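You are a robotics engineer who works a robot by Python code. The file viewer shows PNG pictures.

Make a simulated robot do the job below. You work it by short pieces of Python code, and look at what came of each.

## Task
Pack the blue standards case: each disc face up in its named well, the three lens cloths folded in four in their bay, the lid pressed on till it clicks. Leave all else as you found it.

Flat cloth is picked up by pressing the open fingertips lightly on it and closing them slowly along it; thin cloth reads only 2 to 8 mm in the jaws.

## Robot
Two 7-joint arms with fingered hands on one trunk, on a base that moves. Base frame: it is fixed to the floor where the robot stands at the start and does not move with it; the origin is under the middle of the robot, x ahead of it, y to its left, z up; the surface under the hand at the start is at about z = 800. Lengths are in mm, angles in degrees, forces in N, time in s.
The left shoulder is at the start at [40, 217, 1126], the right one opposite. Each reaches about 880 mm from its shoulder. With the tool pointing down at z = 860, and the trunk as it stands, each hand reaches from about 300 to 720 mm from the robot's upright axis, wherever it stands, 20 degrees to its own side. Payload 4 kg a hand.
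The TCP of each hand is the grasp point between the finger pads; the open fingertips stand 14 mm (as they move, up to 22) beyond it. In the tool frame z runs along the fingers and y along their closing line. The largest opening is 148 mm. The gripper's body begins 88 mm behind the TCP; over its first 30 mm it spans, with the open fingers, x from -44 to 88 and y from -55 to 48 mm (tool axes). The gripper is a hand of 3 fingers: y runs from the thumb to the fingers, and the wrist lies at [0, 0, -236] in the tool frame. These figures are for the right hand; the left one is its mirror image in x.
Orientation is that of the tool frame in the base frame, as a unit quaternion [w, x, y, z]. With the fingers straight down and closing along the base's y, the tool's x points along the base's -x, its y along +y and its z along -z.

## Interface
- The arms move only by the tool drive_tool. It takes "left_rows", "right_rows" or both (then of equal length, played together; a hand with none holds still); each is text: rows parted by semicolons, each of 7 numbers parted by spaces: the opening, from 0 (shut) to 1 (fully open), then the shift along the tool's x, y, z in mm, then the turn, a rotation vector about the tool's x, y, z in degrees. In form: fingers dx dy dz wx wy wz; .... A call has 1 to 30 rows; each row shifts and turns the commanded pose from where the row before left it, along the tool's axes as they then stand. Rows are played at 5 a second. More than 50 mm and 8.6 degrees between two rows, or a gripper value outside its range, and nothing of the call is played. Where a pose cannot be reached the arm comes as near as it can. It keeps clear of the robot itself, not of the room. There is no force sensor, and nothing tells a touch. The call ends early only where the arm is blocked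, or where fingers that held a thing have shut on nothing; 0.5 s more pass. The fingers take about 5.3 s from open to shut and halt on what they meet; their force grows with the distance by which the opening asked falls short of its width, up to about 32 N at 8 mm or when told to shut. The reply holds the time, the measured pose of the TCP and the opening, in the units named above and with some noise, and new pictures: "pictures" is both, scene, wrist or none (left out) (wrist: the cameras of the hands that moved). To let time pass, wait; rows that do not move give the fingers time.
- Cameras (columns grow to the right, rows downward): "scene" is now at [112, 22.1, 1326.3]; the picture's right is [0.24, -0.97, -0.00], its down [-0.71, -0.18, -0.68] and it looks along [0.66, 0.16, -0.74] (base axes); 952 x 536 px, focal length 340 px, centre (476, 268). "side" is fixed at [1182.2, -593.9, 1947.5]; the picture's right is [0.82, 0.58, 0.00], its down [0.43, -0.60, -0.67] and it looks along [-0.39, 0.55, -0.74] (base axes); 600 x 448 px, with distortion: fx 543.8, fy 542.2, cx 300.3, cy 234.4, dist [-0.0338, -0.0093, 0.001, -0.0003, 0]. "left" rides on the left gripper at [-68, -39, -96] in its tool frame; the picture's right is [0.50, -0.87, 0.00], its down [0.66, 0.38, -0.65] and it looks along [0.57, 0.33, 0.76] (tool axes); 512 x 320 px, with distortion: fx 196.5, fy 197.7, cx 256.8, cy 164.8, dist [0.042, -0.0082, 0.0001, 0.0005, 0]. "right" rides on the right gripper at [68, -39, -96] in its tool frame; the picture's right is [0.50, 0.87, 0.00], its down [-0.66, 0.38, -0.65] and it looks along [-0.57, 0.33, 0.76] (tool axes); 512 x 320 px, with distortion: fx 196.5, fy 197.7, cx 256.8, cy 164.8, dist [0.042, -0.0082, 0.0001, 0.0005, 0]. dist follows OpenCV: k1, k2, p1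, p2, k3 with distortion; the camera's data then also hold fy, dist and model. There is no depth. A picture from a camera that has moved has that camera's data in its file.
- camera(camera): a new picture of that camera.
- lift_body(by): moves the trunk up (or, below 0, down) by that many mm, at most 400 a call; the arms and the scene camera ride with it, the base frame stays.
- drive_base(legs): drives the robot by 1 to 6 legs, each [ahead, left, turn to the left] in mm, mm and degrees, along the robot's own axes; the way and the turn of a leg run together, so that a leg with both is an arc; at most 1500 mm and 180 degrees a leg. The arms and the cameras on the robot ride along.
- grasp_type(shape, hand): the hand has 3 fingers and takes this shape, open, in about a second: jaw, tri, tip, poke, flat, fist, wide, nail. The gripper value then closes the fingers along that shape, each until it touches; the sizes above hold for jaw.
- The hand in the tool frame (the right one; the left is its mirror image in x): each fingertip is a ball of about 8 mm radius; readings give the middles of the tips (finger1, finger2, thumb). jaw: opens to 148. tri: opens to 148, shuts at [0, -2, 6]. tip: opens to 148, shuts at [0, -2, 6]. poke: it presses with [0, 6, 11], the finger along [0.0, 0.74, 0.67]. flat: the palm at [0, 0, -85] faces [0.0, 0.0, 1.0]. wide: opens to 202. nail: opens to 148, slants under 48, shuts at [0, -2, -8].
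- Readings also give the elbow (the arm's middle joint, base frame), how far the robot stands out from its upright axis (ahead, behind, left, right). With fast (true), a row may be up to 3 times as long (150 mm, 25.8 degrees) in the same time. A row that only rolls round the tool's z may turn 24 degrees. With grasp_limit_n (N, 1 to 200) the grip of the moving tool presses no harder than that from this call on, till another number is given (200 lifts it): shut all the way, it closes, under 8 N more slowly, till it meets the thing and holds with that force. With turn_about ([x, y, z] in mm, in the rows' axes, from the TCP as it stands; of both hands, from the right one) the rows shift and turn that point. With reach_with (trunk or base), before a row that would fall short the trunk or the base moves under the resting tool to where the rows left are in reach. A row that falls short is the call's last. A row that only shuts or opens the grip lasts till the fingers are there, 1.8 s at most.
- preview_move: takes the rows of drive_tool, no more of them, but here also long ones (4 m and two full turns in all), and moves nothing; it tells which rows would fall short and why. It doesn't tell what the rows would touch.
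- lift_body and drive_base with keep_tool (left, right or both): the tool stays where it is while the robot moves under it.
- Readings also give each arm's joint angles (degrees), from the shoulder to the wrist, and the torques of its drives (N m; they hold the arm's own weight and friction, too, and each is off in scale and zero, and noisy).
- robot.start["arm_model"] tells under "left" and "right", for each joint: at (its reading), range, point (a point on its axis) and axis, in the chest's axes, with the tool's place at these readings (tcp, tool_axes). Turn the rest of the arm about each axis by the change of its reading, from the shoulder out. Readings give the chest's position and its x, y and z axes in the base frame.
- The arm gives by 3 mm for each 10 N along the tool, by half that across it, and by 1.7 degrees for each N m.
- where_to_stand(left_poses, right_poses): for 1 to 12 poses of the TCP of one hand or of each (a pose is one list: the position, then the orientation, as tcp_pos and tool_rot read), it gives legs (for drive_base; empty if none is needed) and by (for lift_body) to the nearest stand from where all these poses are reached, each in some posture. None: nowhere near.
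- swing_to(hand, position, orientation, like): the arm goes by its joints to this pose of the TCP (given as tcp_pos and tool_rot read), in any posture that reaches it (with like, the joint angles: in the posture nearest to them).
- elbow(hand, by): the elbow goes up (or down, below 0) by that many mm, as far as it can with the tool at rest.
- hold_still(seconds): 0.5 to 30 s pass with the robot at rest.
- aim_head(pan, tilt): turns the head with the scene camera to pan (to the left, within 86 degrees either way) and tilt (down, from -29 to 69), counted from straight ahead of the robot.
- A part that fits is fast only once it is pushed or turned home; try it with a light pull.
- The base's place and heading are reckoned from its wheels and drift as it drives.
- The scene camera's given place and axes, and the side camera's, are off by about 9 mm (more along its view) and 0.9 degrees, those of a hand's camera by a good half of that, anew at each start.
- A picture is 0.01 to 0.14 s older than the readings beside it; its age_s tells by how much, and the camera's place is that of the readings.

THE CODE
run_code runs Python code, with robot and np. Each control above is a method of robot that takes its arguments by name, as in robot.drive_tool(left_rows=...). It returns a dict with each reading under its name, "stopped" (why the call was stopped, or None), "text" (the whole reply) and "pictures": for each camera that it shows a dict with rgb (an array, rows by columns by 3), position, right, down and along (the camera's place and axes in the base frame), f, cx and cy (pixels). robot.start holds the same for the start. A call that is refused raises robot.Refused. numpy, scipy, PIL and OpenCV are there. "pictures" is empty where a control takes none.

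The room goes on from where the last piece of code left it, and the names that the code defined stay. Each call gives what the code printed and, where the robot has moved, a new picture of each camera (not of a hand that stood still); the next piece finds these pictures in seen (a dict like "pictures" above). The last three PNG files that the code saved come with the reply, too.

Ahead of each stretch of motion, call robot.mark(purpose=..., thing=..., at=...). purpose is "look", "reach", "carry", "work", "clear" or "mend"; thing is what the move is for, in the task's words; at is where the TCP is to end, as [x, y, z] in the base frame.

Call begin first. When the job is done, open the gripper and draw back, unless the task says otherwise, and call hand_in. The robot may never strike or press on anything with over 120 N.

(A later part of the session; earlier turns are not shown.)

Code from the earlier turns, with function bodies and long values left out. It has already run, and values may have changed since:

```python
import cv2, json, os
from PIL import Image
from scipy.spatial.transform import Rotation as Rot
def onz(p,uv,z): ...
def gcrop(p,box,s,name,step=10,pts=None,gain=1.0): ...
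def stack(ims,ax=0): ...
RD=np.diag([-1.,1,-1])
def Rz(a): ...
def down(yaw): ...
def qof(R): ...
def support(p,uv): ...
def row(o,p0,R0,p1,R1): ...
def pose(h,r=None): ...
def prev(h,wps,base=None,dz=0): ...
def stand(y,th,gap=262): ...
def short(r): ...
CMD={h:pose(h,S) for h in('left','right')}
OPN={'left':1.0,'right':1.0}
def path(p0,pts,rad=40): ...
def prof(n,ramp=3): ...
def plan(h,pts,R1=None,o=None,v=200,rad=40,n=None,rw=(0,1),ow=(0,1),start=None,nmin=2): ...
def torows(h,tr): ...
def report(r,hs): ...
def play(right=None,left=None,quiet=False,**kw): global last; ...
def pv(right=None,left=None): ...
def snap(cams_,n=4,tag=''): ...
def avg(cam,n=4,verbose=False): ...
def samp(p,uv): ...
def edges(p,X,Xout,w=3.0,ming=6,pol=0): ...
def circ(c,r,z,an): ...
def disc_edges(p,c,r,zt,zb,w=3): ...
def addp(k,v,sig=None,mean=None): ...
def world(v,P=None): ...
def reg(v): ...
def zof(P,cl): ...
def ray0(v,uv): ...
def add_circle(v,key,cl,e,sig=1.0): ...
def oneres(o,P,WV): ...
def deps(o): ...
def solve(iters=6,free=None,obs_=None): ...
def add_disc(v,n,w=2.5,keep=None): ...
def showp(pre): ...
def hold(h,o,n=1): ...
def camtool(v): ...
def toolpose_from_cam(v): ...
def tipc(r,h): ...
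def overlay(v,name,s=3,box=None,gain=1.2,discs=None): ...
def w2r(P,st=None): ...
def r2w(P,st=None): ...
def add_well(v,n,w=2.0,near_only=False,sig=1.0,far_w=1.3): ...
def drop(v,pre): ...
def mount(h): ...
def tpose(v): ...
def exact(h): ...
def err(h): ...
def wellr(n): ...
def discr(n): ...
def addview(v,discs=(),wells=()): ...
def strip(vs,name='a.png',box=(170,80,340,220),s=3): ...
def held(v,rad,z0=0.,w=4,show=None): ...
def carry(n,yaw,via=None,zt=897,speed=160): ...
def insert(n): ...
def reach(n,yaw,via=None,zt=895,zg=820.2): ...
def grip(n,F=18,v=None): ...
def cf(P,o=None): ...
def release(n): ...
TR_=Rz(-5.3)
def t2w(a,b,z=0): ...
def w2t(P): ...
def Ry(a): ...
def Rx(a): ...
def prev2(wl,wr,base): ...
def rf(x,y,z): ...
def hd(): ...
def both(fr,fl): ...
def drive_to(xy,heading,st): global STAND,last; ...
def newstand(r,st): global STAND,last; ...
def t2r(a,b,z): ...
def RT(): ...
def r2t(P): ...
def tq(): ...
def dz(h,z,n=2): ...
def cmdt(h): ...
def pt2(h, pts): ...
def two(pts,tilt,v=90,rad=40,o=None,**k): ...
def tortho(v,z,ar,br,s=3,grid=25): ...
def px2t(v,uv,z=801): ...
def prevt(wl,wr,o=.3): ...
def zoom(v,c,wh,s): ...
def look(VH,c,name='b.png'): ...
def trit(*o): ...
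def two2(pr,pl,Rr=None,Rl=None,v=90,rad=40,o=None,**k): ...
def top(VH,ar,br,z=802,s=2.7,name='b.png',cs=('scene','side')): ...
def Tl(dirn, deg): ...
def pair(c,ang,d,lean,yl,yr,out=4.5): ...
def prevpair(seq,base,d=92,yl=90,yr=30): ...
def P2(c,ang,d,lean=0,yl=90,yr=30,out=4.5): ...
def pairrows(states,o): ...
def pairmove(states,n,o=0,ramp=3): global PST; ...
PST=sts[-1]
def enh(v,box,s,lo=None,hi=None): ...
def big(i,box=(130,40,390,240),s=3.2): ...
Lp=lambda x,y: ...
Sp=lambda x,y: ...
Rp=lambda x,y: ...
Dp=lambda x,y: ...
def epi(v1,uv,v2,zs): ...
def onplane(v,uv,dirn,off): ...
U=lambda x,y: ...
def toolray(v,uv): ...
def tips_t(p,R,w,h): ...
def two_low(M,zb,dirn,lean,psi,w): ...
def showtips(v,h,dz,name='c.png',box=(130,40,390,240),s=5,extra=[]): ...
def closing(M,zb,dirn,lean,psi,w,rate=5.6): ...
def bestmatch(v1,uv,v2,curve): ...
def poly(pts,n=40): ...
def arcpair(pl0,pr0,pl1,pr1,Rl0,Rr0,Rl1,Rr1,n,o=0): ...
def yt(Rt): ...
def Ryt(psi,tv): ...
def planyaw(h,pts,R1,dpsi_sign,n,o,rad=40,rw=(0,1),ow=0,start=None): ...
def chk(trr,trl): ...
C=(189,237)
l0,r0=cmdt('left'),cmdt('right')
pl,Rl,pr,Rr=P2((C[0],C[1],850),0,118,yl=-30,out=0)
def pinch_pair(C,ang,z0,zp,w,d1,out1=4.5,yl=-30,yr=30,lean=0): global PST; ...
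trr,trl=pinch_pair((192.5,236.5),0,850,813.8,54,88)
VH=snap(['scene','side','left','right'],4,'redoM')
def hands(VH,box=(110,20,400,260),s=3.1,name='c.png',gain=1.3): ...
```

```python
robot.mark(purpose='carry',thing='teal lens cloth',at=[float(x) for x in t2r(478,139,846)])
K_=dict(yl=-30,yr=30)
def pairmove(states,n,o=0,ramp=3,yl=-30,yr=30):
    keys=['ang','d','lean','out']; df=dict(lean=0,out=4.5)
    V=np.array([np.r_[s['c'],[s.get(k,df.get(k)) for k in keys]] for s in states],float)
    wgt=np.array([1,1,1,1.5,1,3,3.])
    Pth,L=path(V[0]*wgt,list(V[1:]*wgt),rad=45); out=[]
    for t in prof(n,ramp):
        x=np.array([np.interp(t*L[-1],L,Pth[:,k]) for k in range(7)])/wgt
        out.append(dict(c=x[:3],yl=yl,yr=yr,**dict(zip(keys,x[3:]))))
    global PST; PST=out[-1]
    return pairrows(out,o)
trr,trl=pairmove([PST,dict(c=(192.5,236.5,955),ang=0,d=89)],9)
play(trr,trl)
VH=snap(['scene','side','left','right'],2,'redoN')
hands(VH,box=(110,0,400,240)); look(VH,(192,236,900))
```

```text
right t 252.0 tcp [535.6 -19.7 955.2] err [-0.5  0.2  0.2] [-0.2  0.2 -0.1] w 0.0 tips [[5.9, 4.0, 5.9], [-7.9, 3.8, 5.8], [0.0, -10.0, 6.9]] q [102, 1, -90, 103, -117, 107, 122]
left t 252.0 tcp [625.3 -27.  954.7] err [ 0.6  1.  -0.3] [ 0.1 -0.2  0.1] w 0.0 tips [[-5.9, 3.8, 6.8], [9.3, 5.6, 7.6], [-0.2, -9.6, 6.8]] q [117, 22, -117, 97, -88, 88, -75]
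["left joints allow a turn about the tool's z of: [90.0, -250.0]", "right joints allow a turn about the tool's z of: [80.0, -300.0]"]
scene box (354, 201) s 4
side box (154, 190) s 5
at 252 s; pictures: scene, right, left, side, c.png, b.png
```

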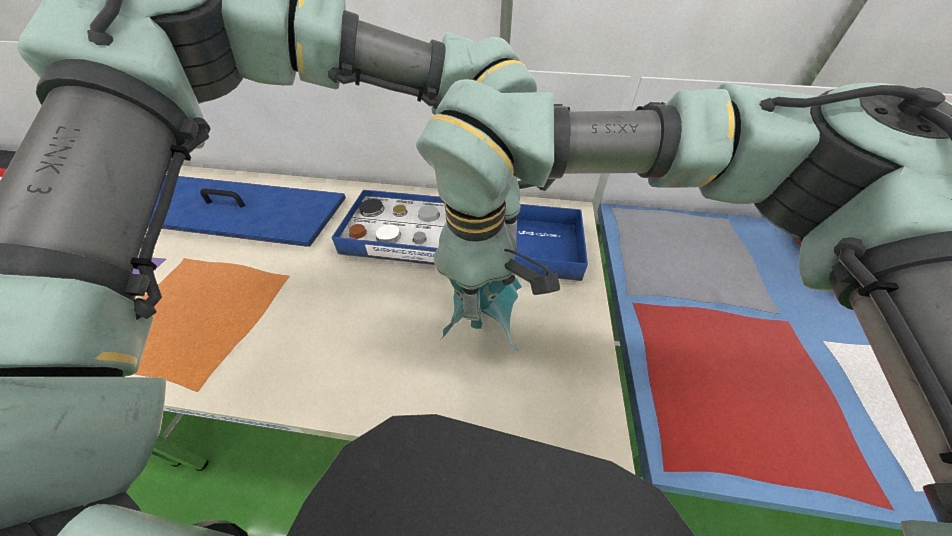

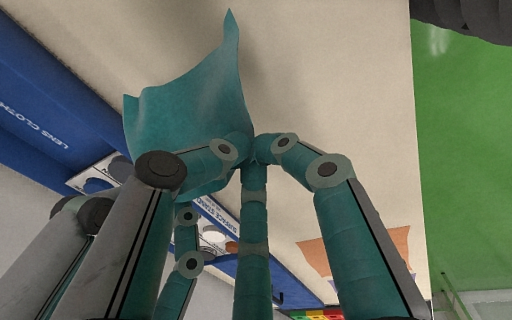

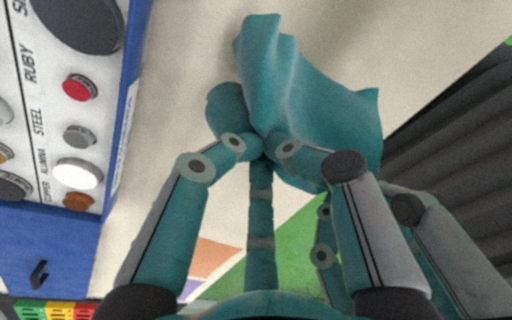

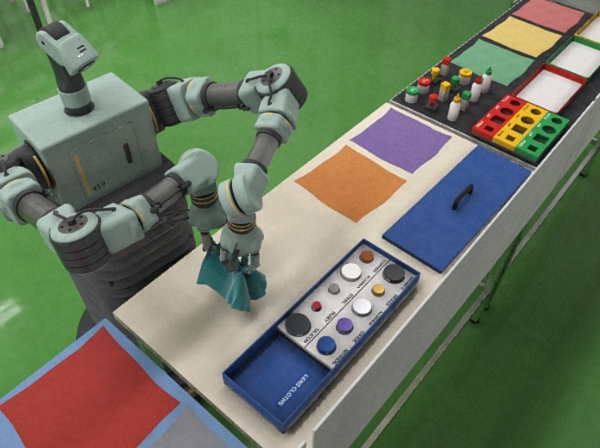

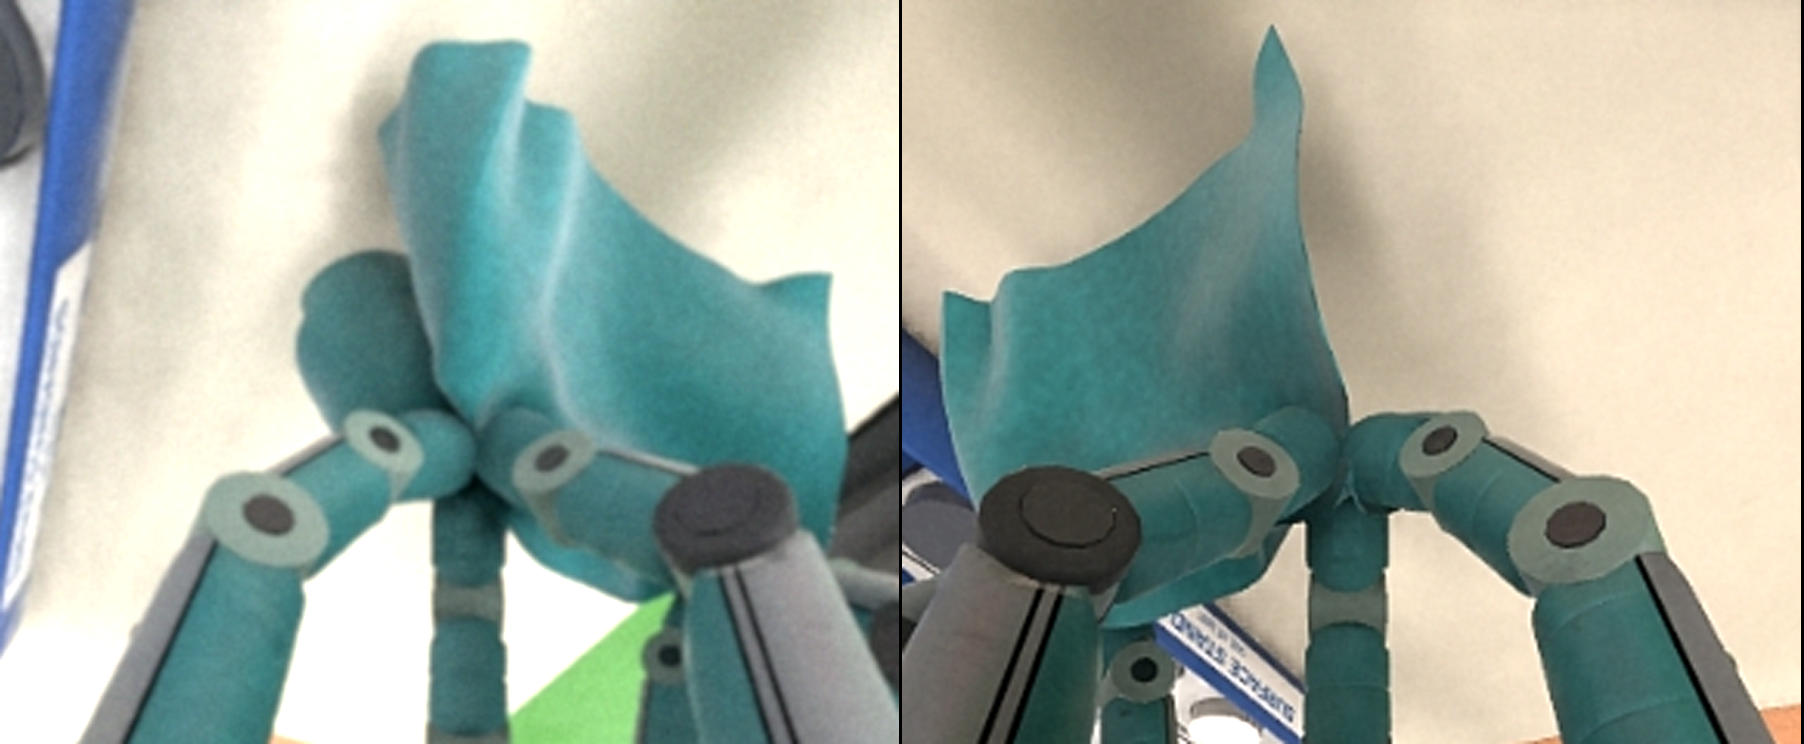

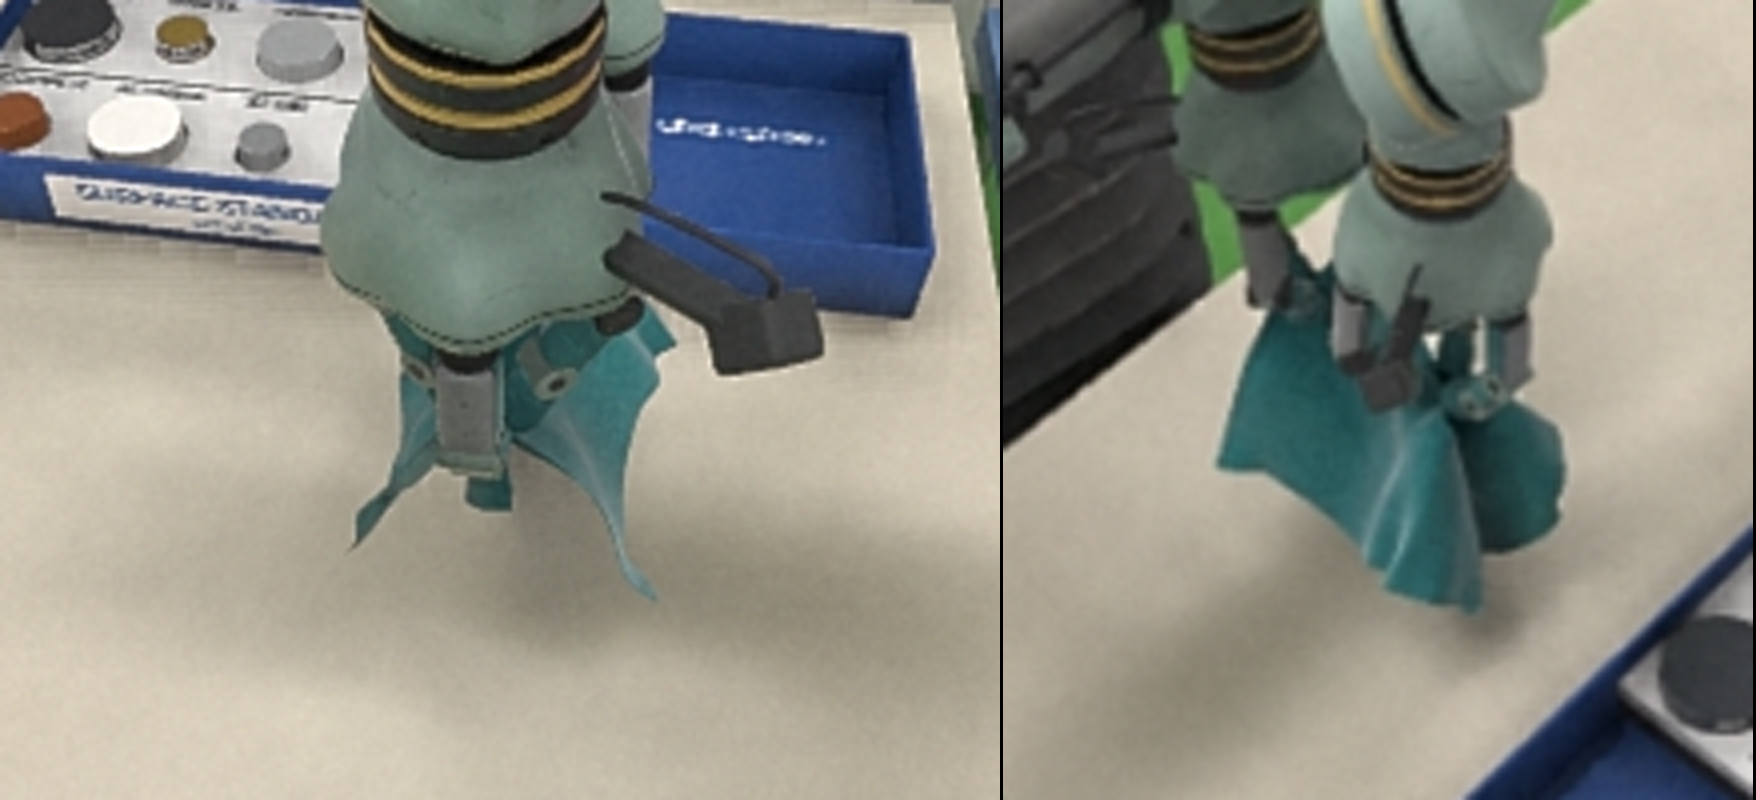

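```python
robot.mark(purpose='mend',thing='teal lens cloth',at=[float(x) for x in t2r(190,200,1115)])
l0,r0=cmdt('left'),cmdt('right')
RrN=Tl(225,22)@down(45)
RlW=Tl(100,35)@down(45)
tl0=hold('left',36/148,2); tr0=hold('right',0,2)
OPN['left']=36/148
trl=planyaw('left',[l0+[25,10,35],(270,340,1020),(230,420,1020)],RlW,75,12,36/148,rw=(.15,1))
trr=planyaw('right',[r0+[-5,-3,50],(150,205,1060),(190,200,1115)],RrN,15,12,0,rw=(.1,1))
chk(tr0+trr,tl0+trl); print(pv(tr0+trr,tl0+trl))
```

```text
right max step 18.8 max turn 2.8 14
left max step 23.6 max turn 10.2 14
dist [ 89.  89.  93. 102. 114. 126. 141. 159. 176. 192. 209. 225. 237. 243.]
every row is in reach
at 252 s; pictures: scene, side
```

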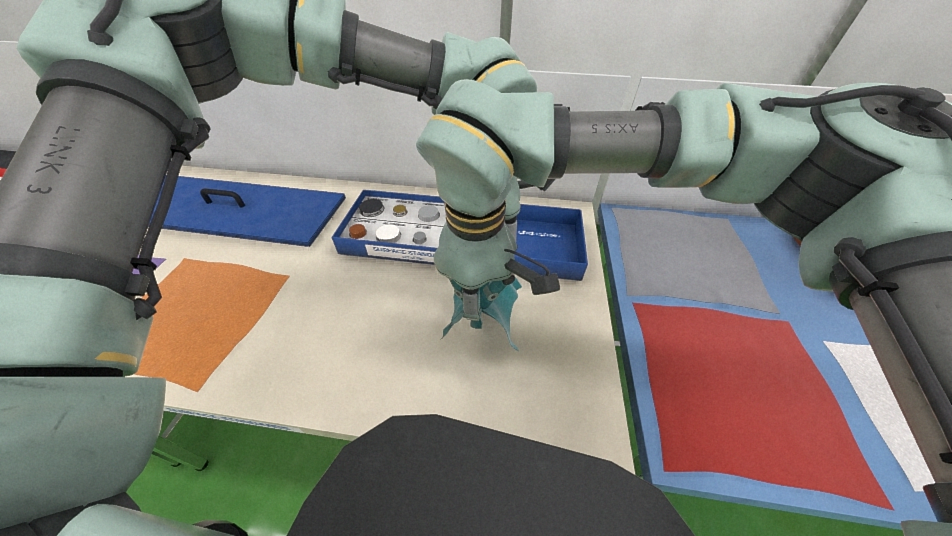

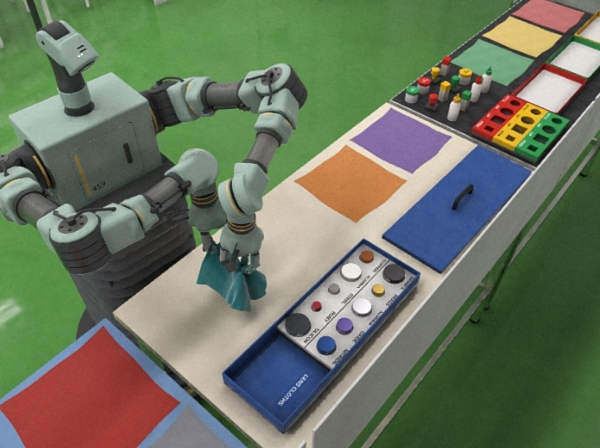

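```python
VH=snap(['scene','side','left','right'],8,'redoN2')
Image.fromarray(stack([enh(VH['scene'],(430,270,530,360),9),enh(VH['side'],(190,240,275,320),10)],1)).save('b.png')
Image.fromarray(enh(VH['right'],(110,0,320,210),5)).save('c.png')
S,Sd=VH['scene'],VH['side']
print('right corner',trit((S,(517.3,350.5)),(VH['right'],(229.5,8)),(Sd,(197,283))))
for a in (150,190,230): 
    q=world(reg(S)); X=np.ravel(onz(q,(477,328.5),800)); o=q['position']; Xt=r2t(w2r(X)); ot=r2t(w2r(o)); t=(a-ot[0])/(Xt[0]-ot[0]); print(a,(ot+t*(Xt-ot)).round())
```

```text
right corner (array([135.2, 171.5, 864.8]), np.float64(2.4))
150 [150. 235. 887.]
190 [190. 240. 826.]
230 [230. 245. 764.]
at 253 s; pictures: b.png, c.png
```

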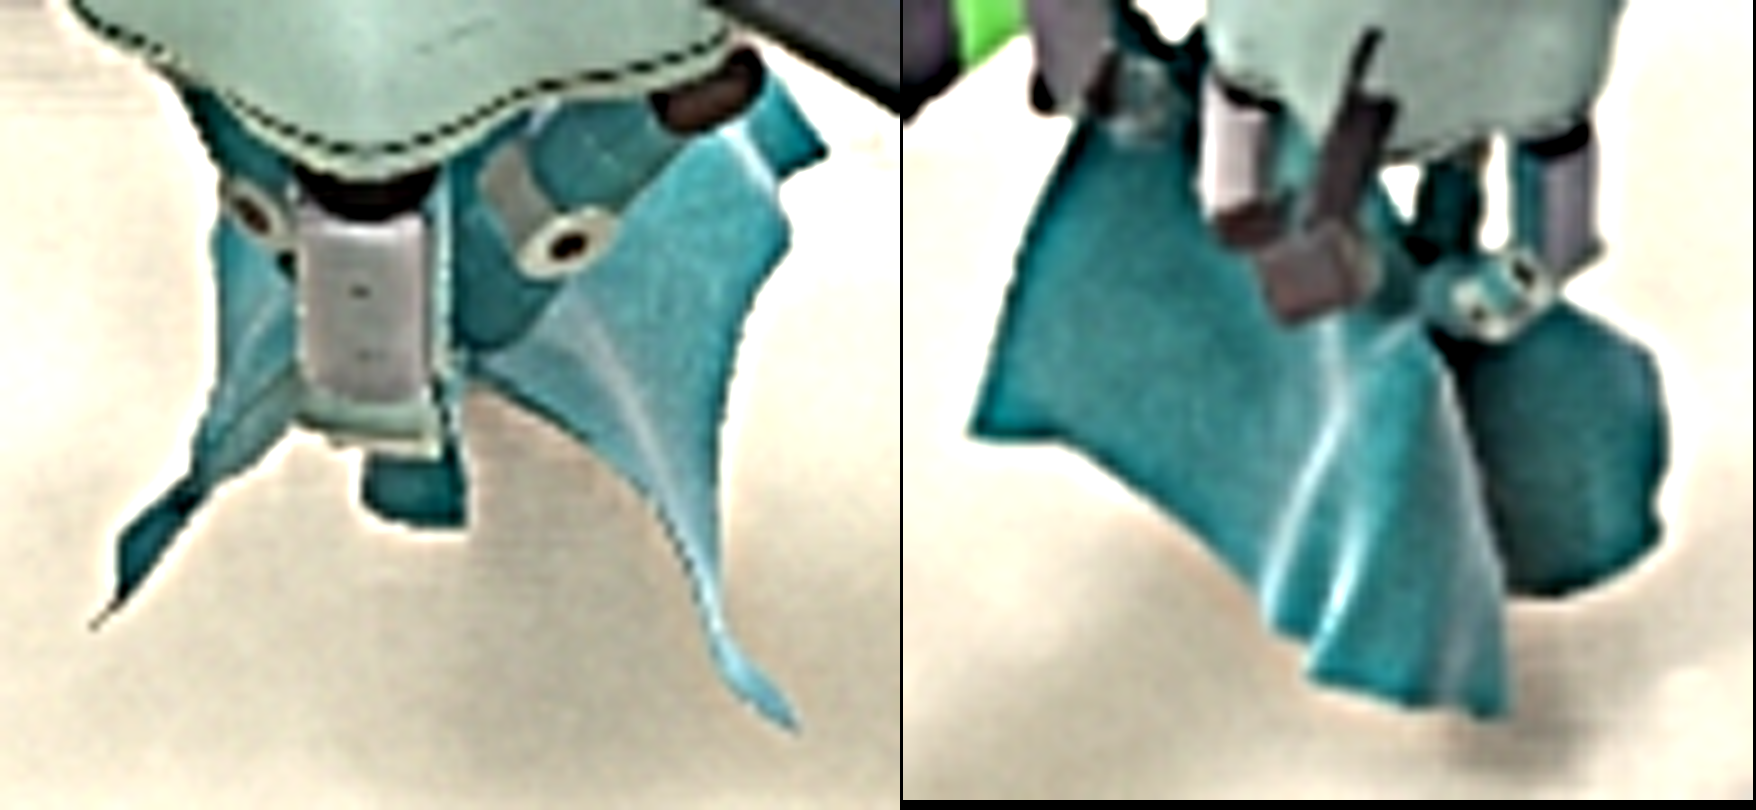

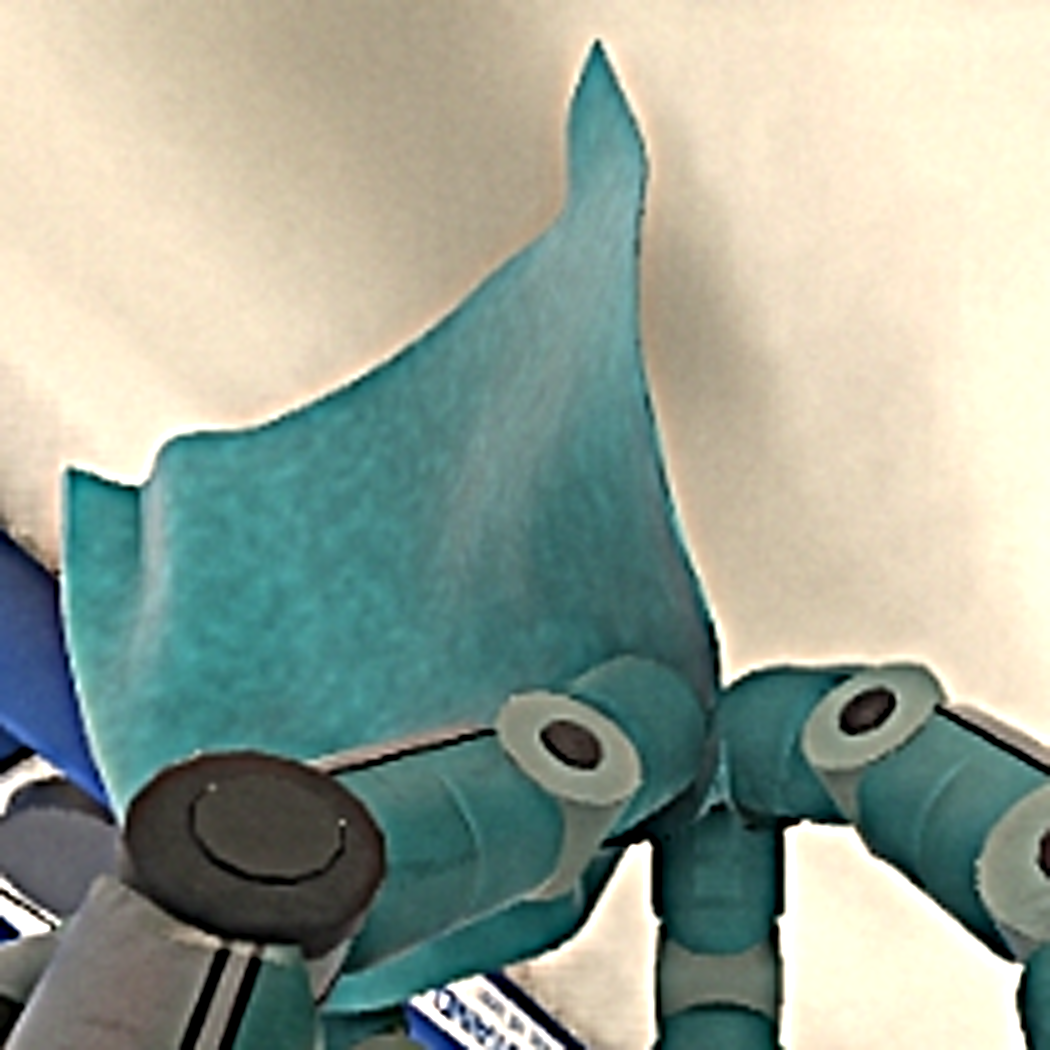

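```python
play(tr0+trr,tl0+trl,fast=True)
VH=snap(['scene','side','left','right'],1,'redoO')
Image.fromarray(stack([zoom(VH['scene'],(190,200,1000),(260,330),3),zoom(VH['side'],(190,200,1000),(170,200),5)],1)).save('b.png')
```

```text
right t 257.3 tcp [ 574.5  -59.2 1115.2] err [-0.1  0.8  0.2] [-0.3 -0.  -0.2] w 0.0 tips [[5.9, 4.0, 5.9], [-7.9, 3.8, 5.8], [0.0, -10.0, 6.9]] q [113, 16, -77, 104, -111, 103, 100]
left t 257.3 tcp [ 634.3  156.2 1019.7] err [-0.1  0.8 -0.3] [-0.1 -0.1  0.2] w 37.2 tips [[-22.8, 12.9, 6.2], [21.7, 13.3, 5.8], [-0.5, -26.0, 5.5]] q [122, 70, -113, 109, -78, 77, -27]
["left joints allow a turn about the tool's z of: [140.0, -200.0]", "right joints allow a turn about the tool's z of: [100.0, -270.0]"]
scene box (378, 94) s 3
side box (128, 152) s 5
at 257 s; pictures: scene, right, left, side, b.png
```

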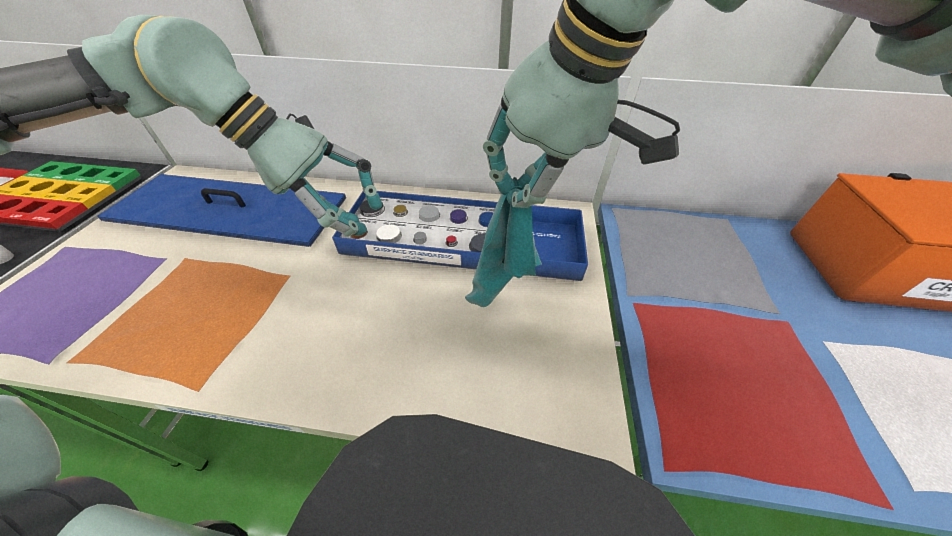

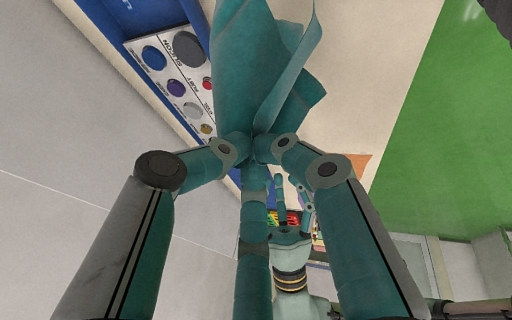

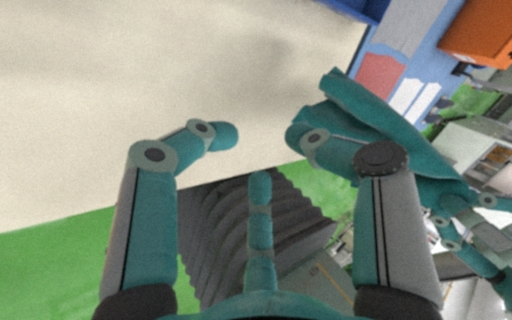

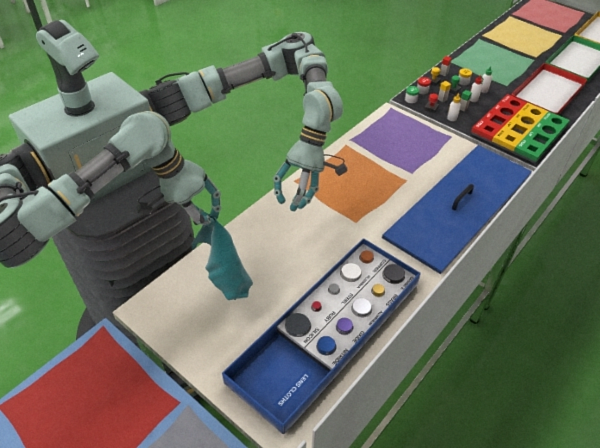

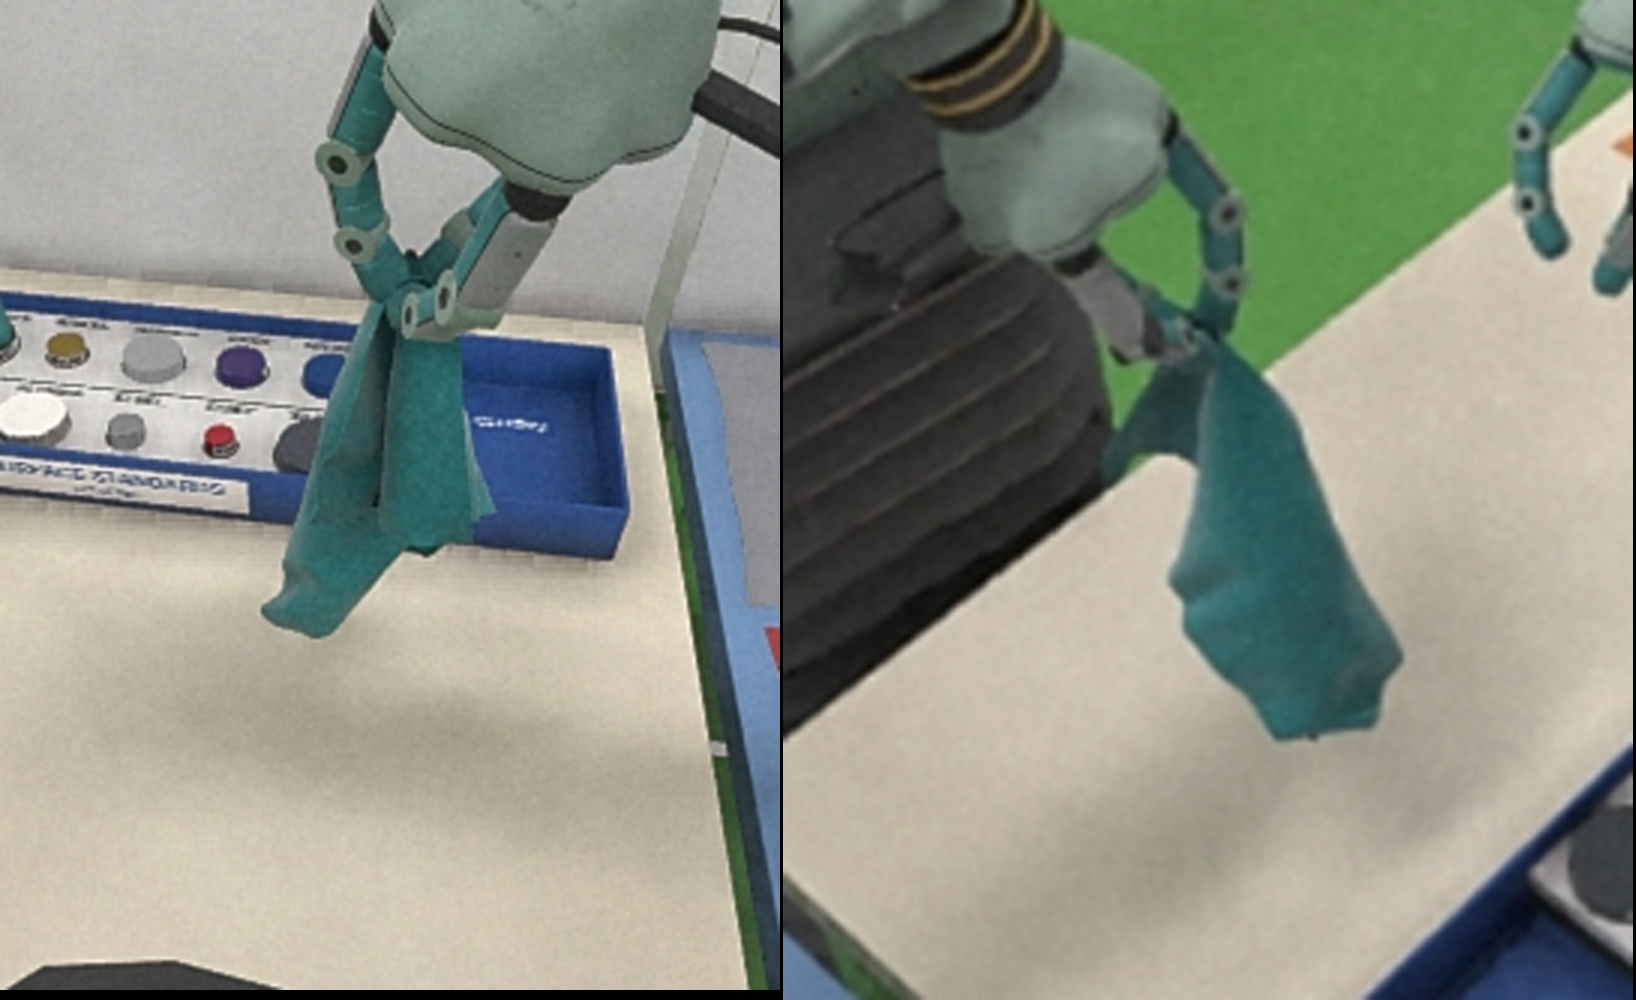

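```python
VH=snap(['scene','side','left','right'],5,'redoP')
gcrop(VH['scene'],(450,180,560,320),7,'a.png',gain=1.6)
gcrop(VH['side'],(180,205,265,310),9,'b.png',gain=1.6)
Image.fromarray(np.clip(stack([cv2.resize(VH['left']['rgb'][40:250,270:490],None,fx=4,fy=4,interpolation=cv2.INTER_CUBIC),cv2.resize(VH['right']['rgb'][0:190,180:360],None,fx=4.5,fy=4.5,interpolation=cv2.INTER_CUBIC)],1).astype(float)*1.4,0,255).astype(np.uint8)).save('c.png')
```

```text
at 259 s; pictures: a.png, b.png, c.png
```

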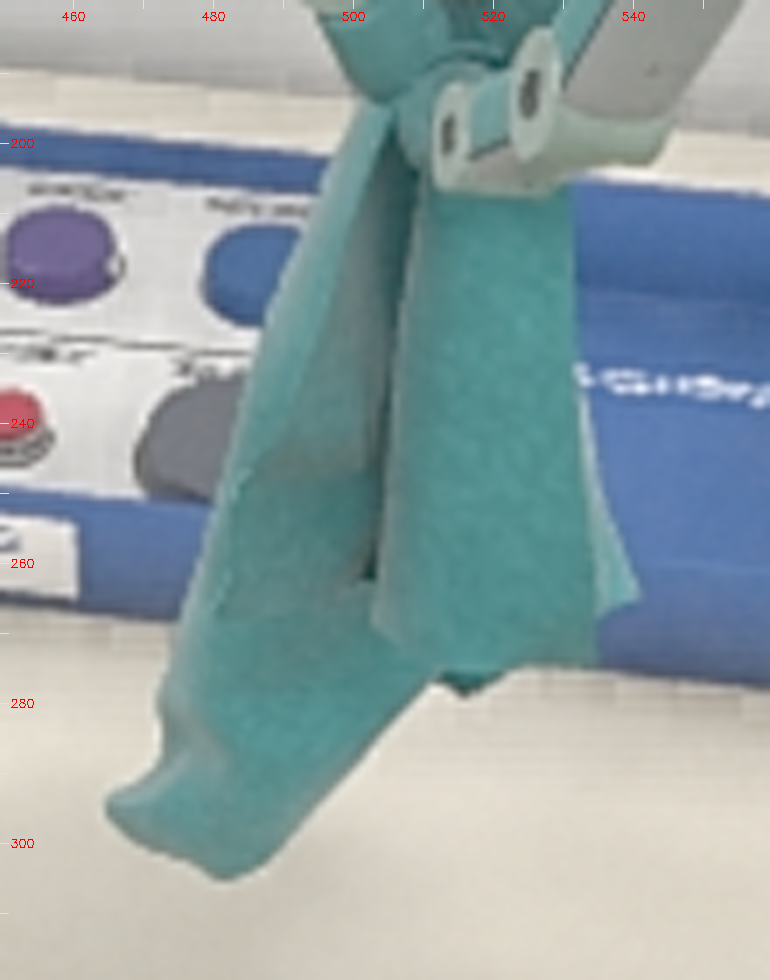

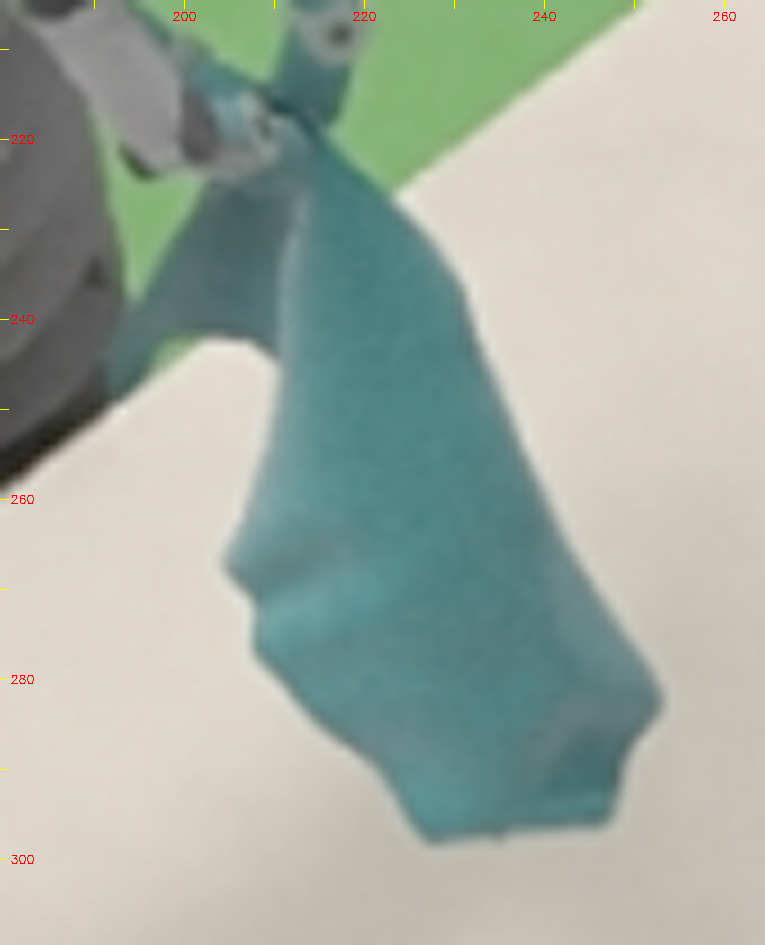

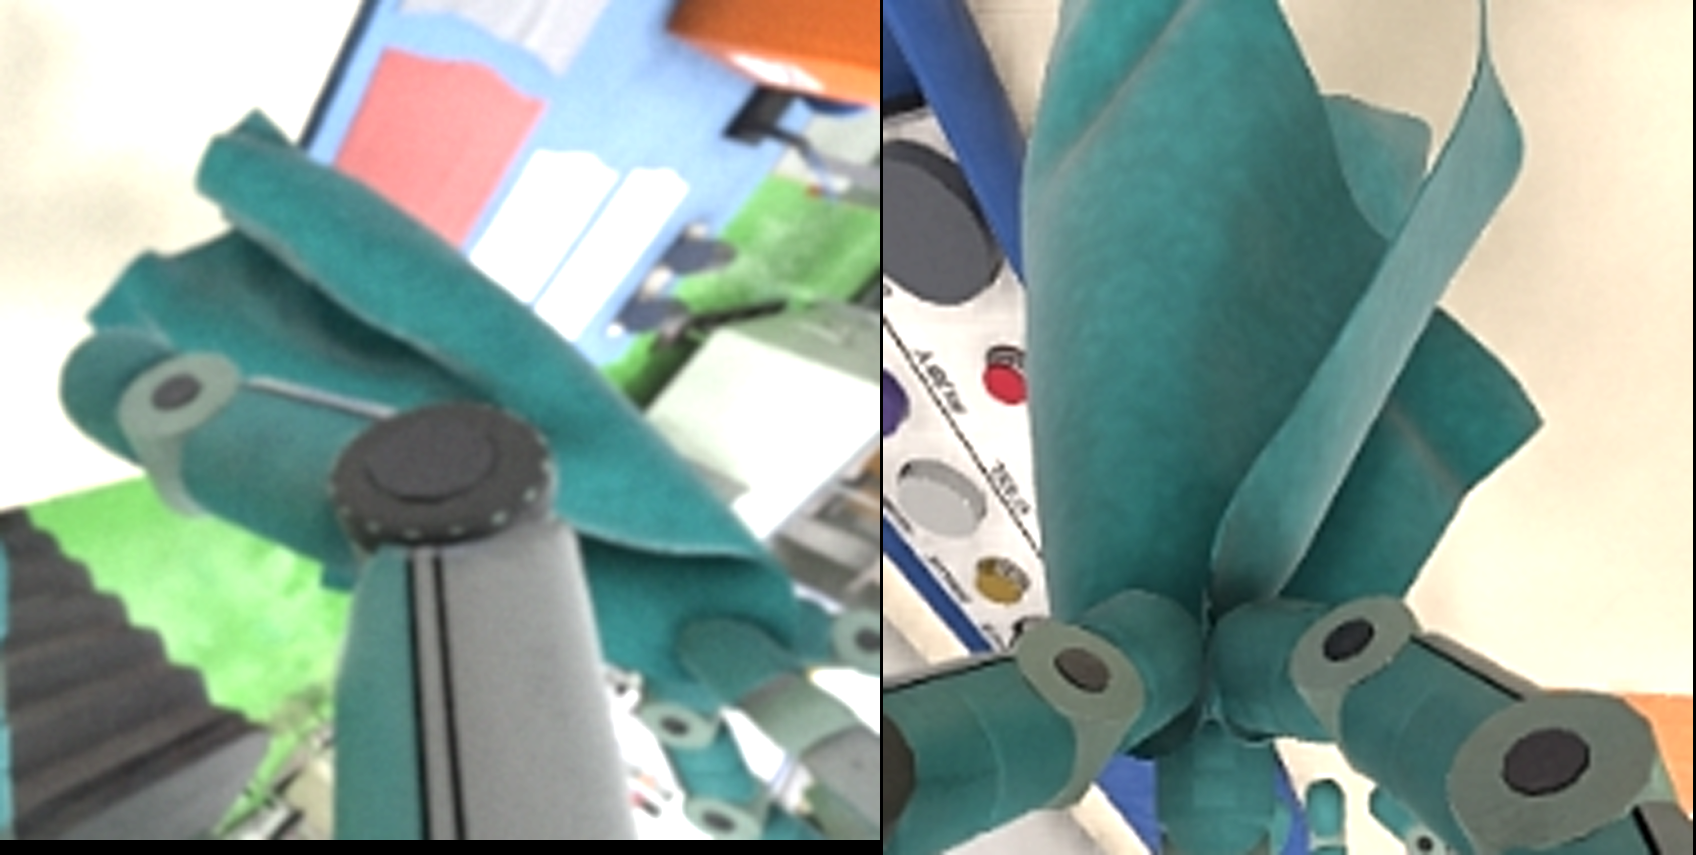

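```python
S,Sd,L_,R_=[VH[c] for c in('scene','side','left','right')]
K2,e=trit((S,(480.3,268)),(R_,(326.6,94)),(L_,(350.3,186))); print('K2',K2.round(1),e,trit((S,(480.3,268)),(R_,(326.6,94))))
print('K1',trit((S,(534.5,274.5)),(Sd,(191.5,249))))
Rq=lambda x,y:(180+(x-883+.5)/4.5-.5,(y+.5)/4.5-.5)
edgeS=poly([(480.3,268),(481.5,258),(483,250),(488,243),(494,227),(499,212),(505,198)])
for p_ in((1503,460),(1467,492),(1440,540),(1415,585)): print('top edge',bestmatch(R_,Rq(*p_),S,edgeS))
botS=poly([(480.3,268),(490,266),(501,263),(503,255)])
for p_ in((1515,378),(1480,345),(1440,308)): print('side edge',bestmatch(R_,Rq(*p_),S,botS))
print('low near',trit((S,(464.5,295)),(L_,(292.5,120)),(R_,Rq(1430,122))),trit((S,(464.5,295)),(L_,(292.5,120))))
```

```text
K2 [ 148.5  233.7 1022.5] 1.3 (array([ 148.2,  233.4, 1023.1]), np.float64(1.1))
K1 (array([ 154.6,  166.7, 1014.7]), np.float64(0.5))
top edge (array([ 156.1,  232.3, 1034.4]), np.float64(0.0))
top edge (array([ 161.9,  228.8, 1046. ]), np.float64(0.0))
top edge (array([ 165.1,  223.1, 1063.1]), np.float64(0.1))
top edge (array([ 168. ,  219.7, 1076.1]), np.float64(0.0))
side edge (array([ 154.2,  225.8, 1019.2]), np.float64(0.0))
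side edge (array([ 160.7,  220.3, 1015.4]), np.float64(0.0))
side edge (array([ 167.9,  213.4, 1012.1]), np.float64(0.0))
low near (array([190. , 249.6, 896.8]), np.float64(15.1)) (array([196.1, 262.1, 906. ]), np.float64(0.1))
at 259 s; pictures: none, as the robot has not moved
```

```python
def basew(a,b,th): 
    w=t2w(a,b,0); return [w[0],w[1],th-5.3]
def prevT(wl,wr,st):
    cv=lambda ws:[(t2w(*p),TR_@R) for p,R in ws]
    return [l[:260] for l in prev2(cv(wl),cv(wr),basew(*st))]
def clampR(h,pitch,toe,thumb='up'):
    """hand pointing along +a, pitched down, toed in; flat clamp on a level sheet"""
    psi=90 if thumb=='up' else -90
    return Rz(-toe if h=='left' else toe)@Tl(180,90-pitch)@down(psi)
for a in(-420,-450,-480,-510):
    st=(a,220,0); print('---',a)
    RlK=Rz(-45)@Tl(180,75)@down(180)
    print('K2',prevT([((120,280,1035),RlK),((160,225,1030),RlK)],[((190,200,1115),RrN)]*2,st))
    seq=[(260,1075),(150,920),(260,820)]
    print('fold',prevT([((60,300,1100),Tl(150,30)@down(160))]+[((-20,b,z),down(180)) for b,z in seq],[((200,100,1050),Tl(220,20)@down(90))]+[((200,b,z),Tl(200,12)@down(180)) for b,z in seq],st))
    for pitch in(25,40):
        print('clamp',pitch,prevT([((-20,330,900),Tl(150,25)@down(120)),((-60,280,830),clampR('left',pitch,15)),((-18,270,795),clampR('left',pitch,15))],[((0,100,900),Tl(220,25)@down(90)),((-60,160,830),clampR('right',pitch,15)),((-18,170,795),clampR('right',pitch,15))],st))
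```

```text
--- -420
Traceback (most recent call last):
  File "code104", line 13, in <module>
    print('K2',prevT([((120,280,1035),RlK),((160,225,1030),RlK)],[((190,200,1115),RrN)]*2,st))
               ~~~~~^^^^^^^^^^^^^^^^^^^^^^^^^^^^^^^^^^^^^^^^^^^^^^^^^^^^^^^^^^^^^^^^^^^^^^^^^
  File "code104", line 5, in prevT
    return [l[:260] for l in prev2(cv(wl),cv(wr),basew(*st))]
                             ~~~~~^^^^^^^^^^^^^^^^^^^^^^^^^^
  File "code47", line 13, in prev2
    p,R=pose(h); rows=[]
        ~~~~^^^
  File "code10", line 8, in pose
    return np.array(r[h+'_tcp_pos'],float),Rq(r[h+'_tool_rot'])
                                           ~~^^^^^^^^^^^^^^^^^^
TypeError: <lambda>() missing 1 required positional argument: 'y'
at 259 s; pictures: none, as the robot has not moved
```

```python
def Rq(q): return Rot.from_quat([q[1],q[2],q[3],q[0]]).as_matrix()
import types,dis
def gl(code):
    s_=set(i.argval for i in dis.get_instructions(code) if i.opname=='LOAD_GLOBAL')
    for c_ in code.co_consts:
        if isinstance(c_,types.CodeType): s_|=gl(c_)
    return s_
mine={'S','Sd','L_','R_','T','C','M','K','G','W','U','Lp','Sp','Rp','Dp','poly','big','enh','hands','chk','closing','epi','yt','s','p','R','q','e','a','st','K2','K_','zb','zt','pg','Rg','dd','w1','nn','Ml','l0','r0','pl','pr','Rl','Rr','seq','ims','v','z','r','d','i','h','k','f','fn','uv','out','lean','nm','pts','sts','S0','wi','Rq','basew','prevT'}
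for n_,f_ in list(globals().items()):
    if isinstance(f_,types.FunctionType):
        try: ln=int(f_.__code__.co_filename[4:])
        except: continue
        c_=gl(f_.__code__)&mine
        if c_ and ln<66: print(n_,f_.__code__.co_filename,c_)
print(np.round(pose('left')[1]-CMD['left'][1],3))
```

```text
tips code4 {'Rq'}
pose code10 {'Rq'}
[[ 0. -0.  0.]
 [-0. -0. -0.]
 [-0. -0.  0.]]
at 259 s; pictures: none, as the robot has not moved
```

```python
for a_ in(-420,-450,-480,-510):
    st_=(a_,220,0); print('---',a_)
    RlK=Rz(-45)@Tl(180,75)@down(180)
    print('K2',prevT([((120,280,1035),RlK),((160,225,1030),RlK)],[((190,200,1115),RrN)]*2,st_))
    seq=[(260,1075),(150,920),(260,820)]
    print('fold',prevT([((60,300,1100),Tl(150,30)@down(160))]+[((-20,b,z),down(180)) for b,z in seq],[((200,100,1050),Tl(220,20)@down(90))]+[((200,b,z),Tl(200,12)@down(180)) for b,z in seq],st_))
    for pitch in(25,40):
        print('clamp',pitch,prevT([((-20,330,900),Tl(150,25)@down(120)),((-60,280,830),clampR('left',pitch,15)),((-18,270,795),clampR('left',pitch,15))],[((0,100,900),Tl(220,25)@down(90)),((-60,160,830),clampR('right',pitch,15)),((-18,170,795),clampR('right',pitch,15))],st_))
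```

```text
--- -420
K2 ['every row is in reach']
fold ['every row is in reach']
clamp 25 ['left hand would fall short: row 2, 3 (row 2: joint 4 at its end (1 is at the shoulder); short by 88.0 mm and 59.0 degrees; another posture of the arm reaches the last pose; with reach_with the robot looks for a place from which the rows are in reach)', 'right hand would fall short: row 2, 3 (row 2: joint 4 at its end (1 is at the shoulder); short by 90.0 mm and 39.0 degrees; another posture of the arm reaches the last pose; with reach_with the robot looks for a place from which the rows are in reach)']
clamp 40 ['left hand would fall short: row 2, 3 (row 2: joint 4 at its end (1 is at the shoulder); short by 85.0 mm and 48.0 degrees; another posture of the arm reaches the last pose; with reach_with the robot looks for a place from which the rows are in reach)', 'right hand would fall short: row 2, 3 (row 2: joint 4 at its end (1 is at the shoulder); short by 82.0 mm and 26.0 degrees; another posture of the arm reaches the last pose; with reach_with the robot looks for a place from which the rows are in reach)']
--- -450
K2 ['every row is in reach']
fold ['every row is in reach']
clamp 25 ['left hand would fall short: row 2, 3 (row 2: joint 4 at its end (1 is at the shoulder); short by 70.0 mm and 46.0 degrees; another posture of the arm reaches the last pose; with reach_with the robot looks for a place from which the rows are in reach)', 'right hand would fall short: row 2, 3 (row 2: joint 4, 5 at its end (1 is at the shoulder); short by 75.0 mm and 33.0 degrees; another posture of the arm reaches the last pose; with reach_with the robot looks for a place from which the rows are in reach)']
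clamp 40 ['left hand would fall short: row 2, 3 (row 2: joint 4, 5 at its end (1 is at the shoulder); short by 55.0 mm and 31.0 degrees; another posture of the arm reaches the last pose; with reach_with the robot looks for a place from which the rows are in reach)', 'right hand would fall short: row 2, 3 (row 2: joint 4, 5 at its end (1 is at the shoulder); short by 61.0 mm and 19.0 degrees; another posture of the arm reaches the last pose; with reach_with the robot looks for a place from which the rows are in reach)']
--- -480
K2 ['every row is in reach']
fold ['right hand would fall short: row 2 (row 2: the arm is stretched; short by 44.0 mm and 25.0 degrees; another posture of the arm reaches the last pose; with reach_with the robot looks for a place from which the rows are in reach)']
clamp 25 ['left hand would fall short: row 2, 3 (row 2: joint 5 at its end (1 is at the shoulder); short by 64.0 mm and 42.0 degrees; another posture of the arm reaches the last pose; with reach_with the robot looks for a place from which the rows are in reach)', 'right hand would fall short: row 2, 3 (row 2: joint 5 at its end (1 is at the shoulder); short by 70.0 mm and 31.0 degrees; another posture of the arm reaches the last pose; with reach_with the robot looks for a place from which the rows are in reach)']
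clamp 40 ['left hand would fall short: row 2, 3 (row 2: joint 5 at its end (1 is at the shoulder); short by 50.0 mm and 28.0 degrees; another posture of the arm reaches the last pose; with reach_with the robot looks for a place from which the rows are in reach)', 'right hand would fall short: row 2, 3 (row 2: joint 5 at its end (1 is at the shoulder); short by 55.0 mm and 17.0 degrees; another posture of the arm reaches the last pose; with reach_with the robot looks for a place from which the rows are in reach)']
--- -510
K2 ['right hand would fall short: row 1 (row 1: the arm is stretched; short by 3.0 mm and 0.0 degrees; the last pose is in reach with the trunk moved by 50.0 mm; with reach_with the robot looks for a place from which the rows are in reach)']
fold ['left hand would fall short: row 3 (row 3: the arm would meet the other arm; short by 62.0 mm and 0.0 degrees; another posture of the arm reaches the last pose; with reach_with the robot looks for a place from which the rows are in reach)', 'right hand would fall short: row 2, 3, 4 (row 2: the arm is stretched; short by 113.0 mm and 64.0 degrees; no clear posture reaches the last pose from here; it does with the base 100.0 mm ahead and 0.0 to the left; it does with the tool turned by [16.0, -25.0,']
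clamp 25 ['left hand would fall short: row 2, 3 (row 2: joint 5 at its end (1 is at the shoulder); short by 61.0 mm and 39.0 degrees; another posture of the arm reaches the last pose; with reach_with the robot looks for a place from which the rows are in reach)', 'right hand would fall short: row 2, 3 (row 2: joint 5 at its end (1 is at the shoulder); short by 66.0 mm and 29.0 degrees; another posture of the arm reaches the last pose; with reach_with the robot looks for a place from which the rows are in reach)']
clamp 40 ['left hand would fall short: row 2, 3 (row 2: joint 5 at its end (1 is at the shoulder); short by 44.0 mm and 25.0 degrees; another posture of the arm reaches the last pose; with reach_with the robot looks for a place from which the rows are in reach)', 'right hand would fall short: row 2, 3 (row 2: joint 5 at its end (1 is at the shoulder); short by 49.0 mm and 16.0 degrees; another posture of the arm reaches the last pose; with reach_with the robot looks for a place from which the rows are in reach)']
at 259 s; pictures: scene, side
```

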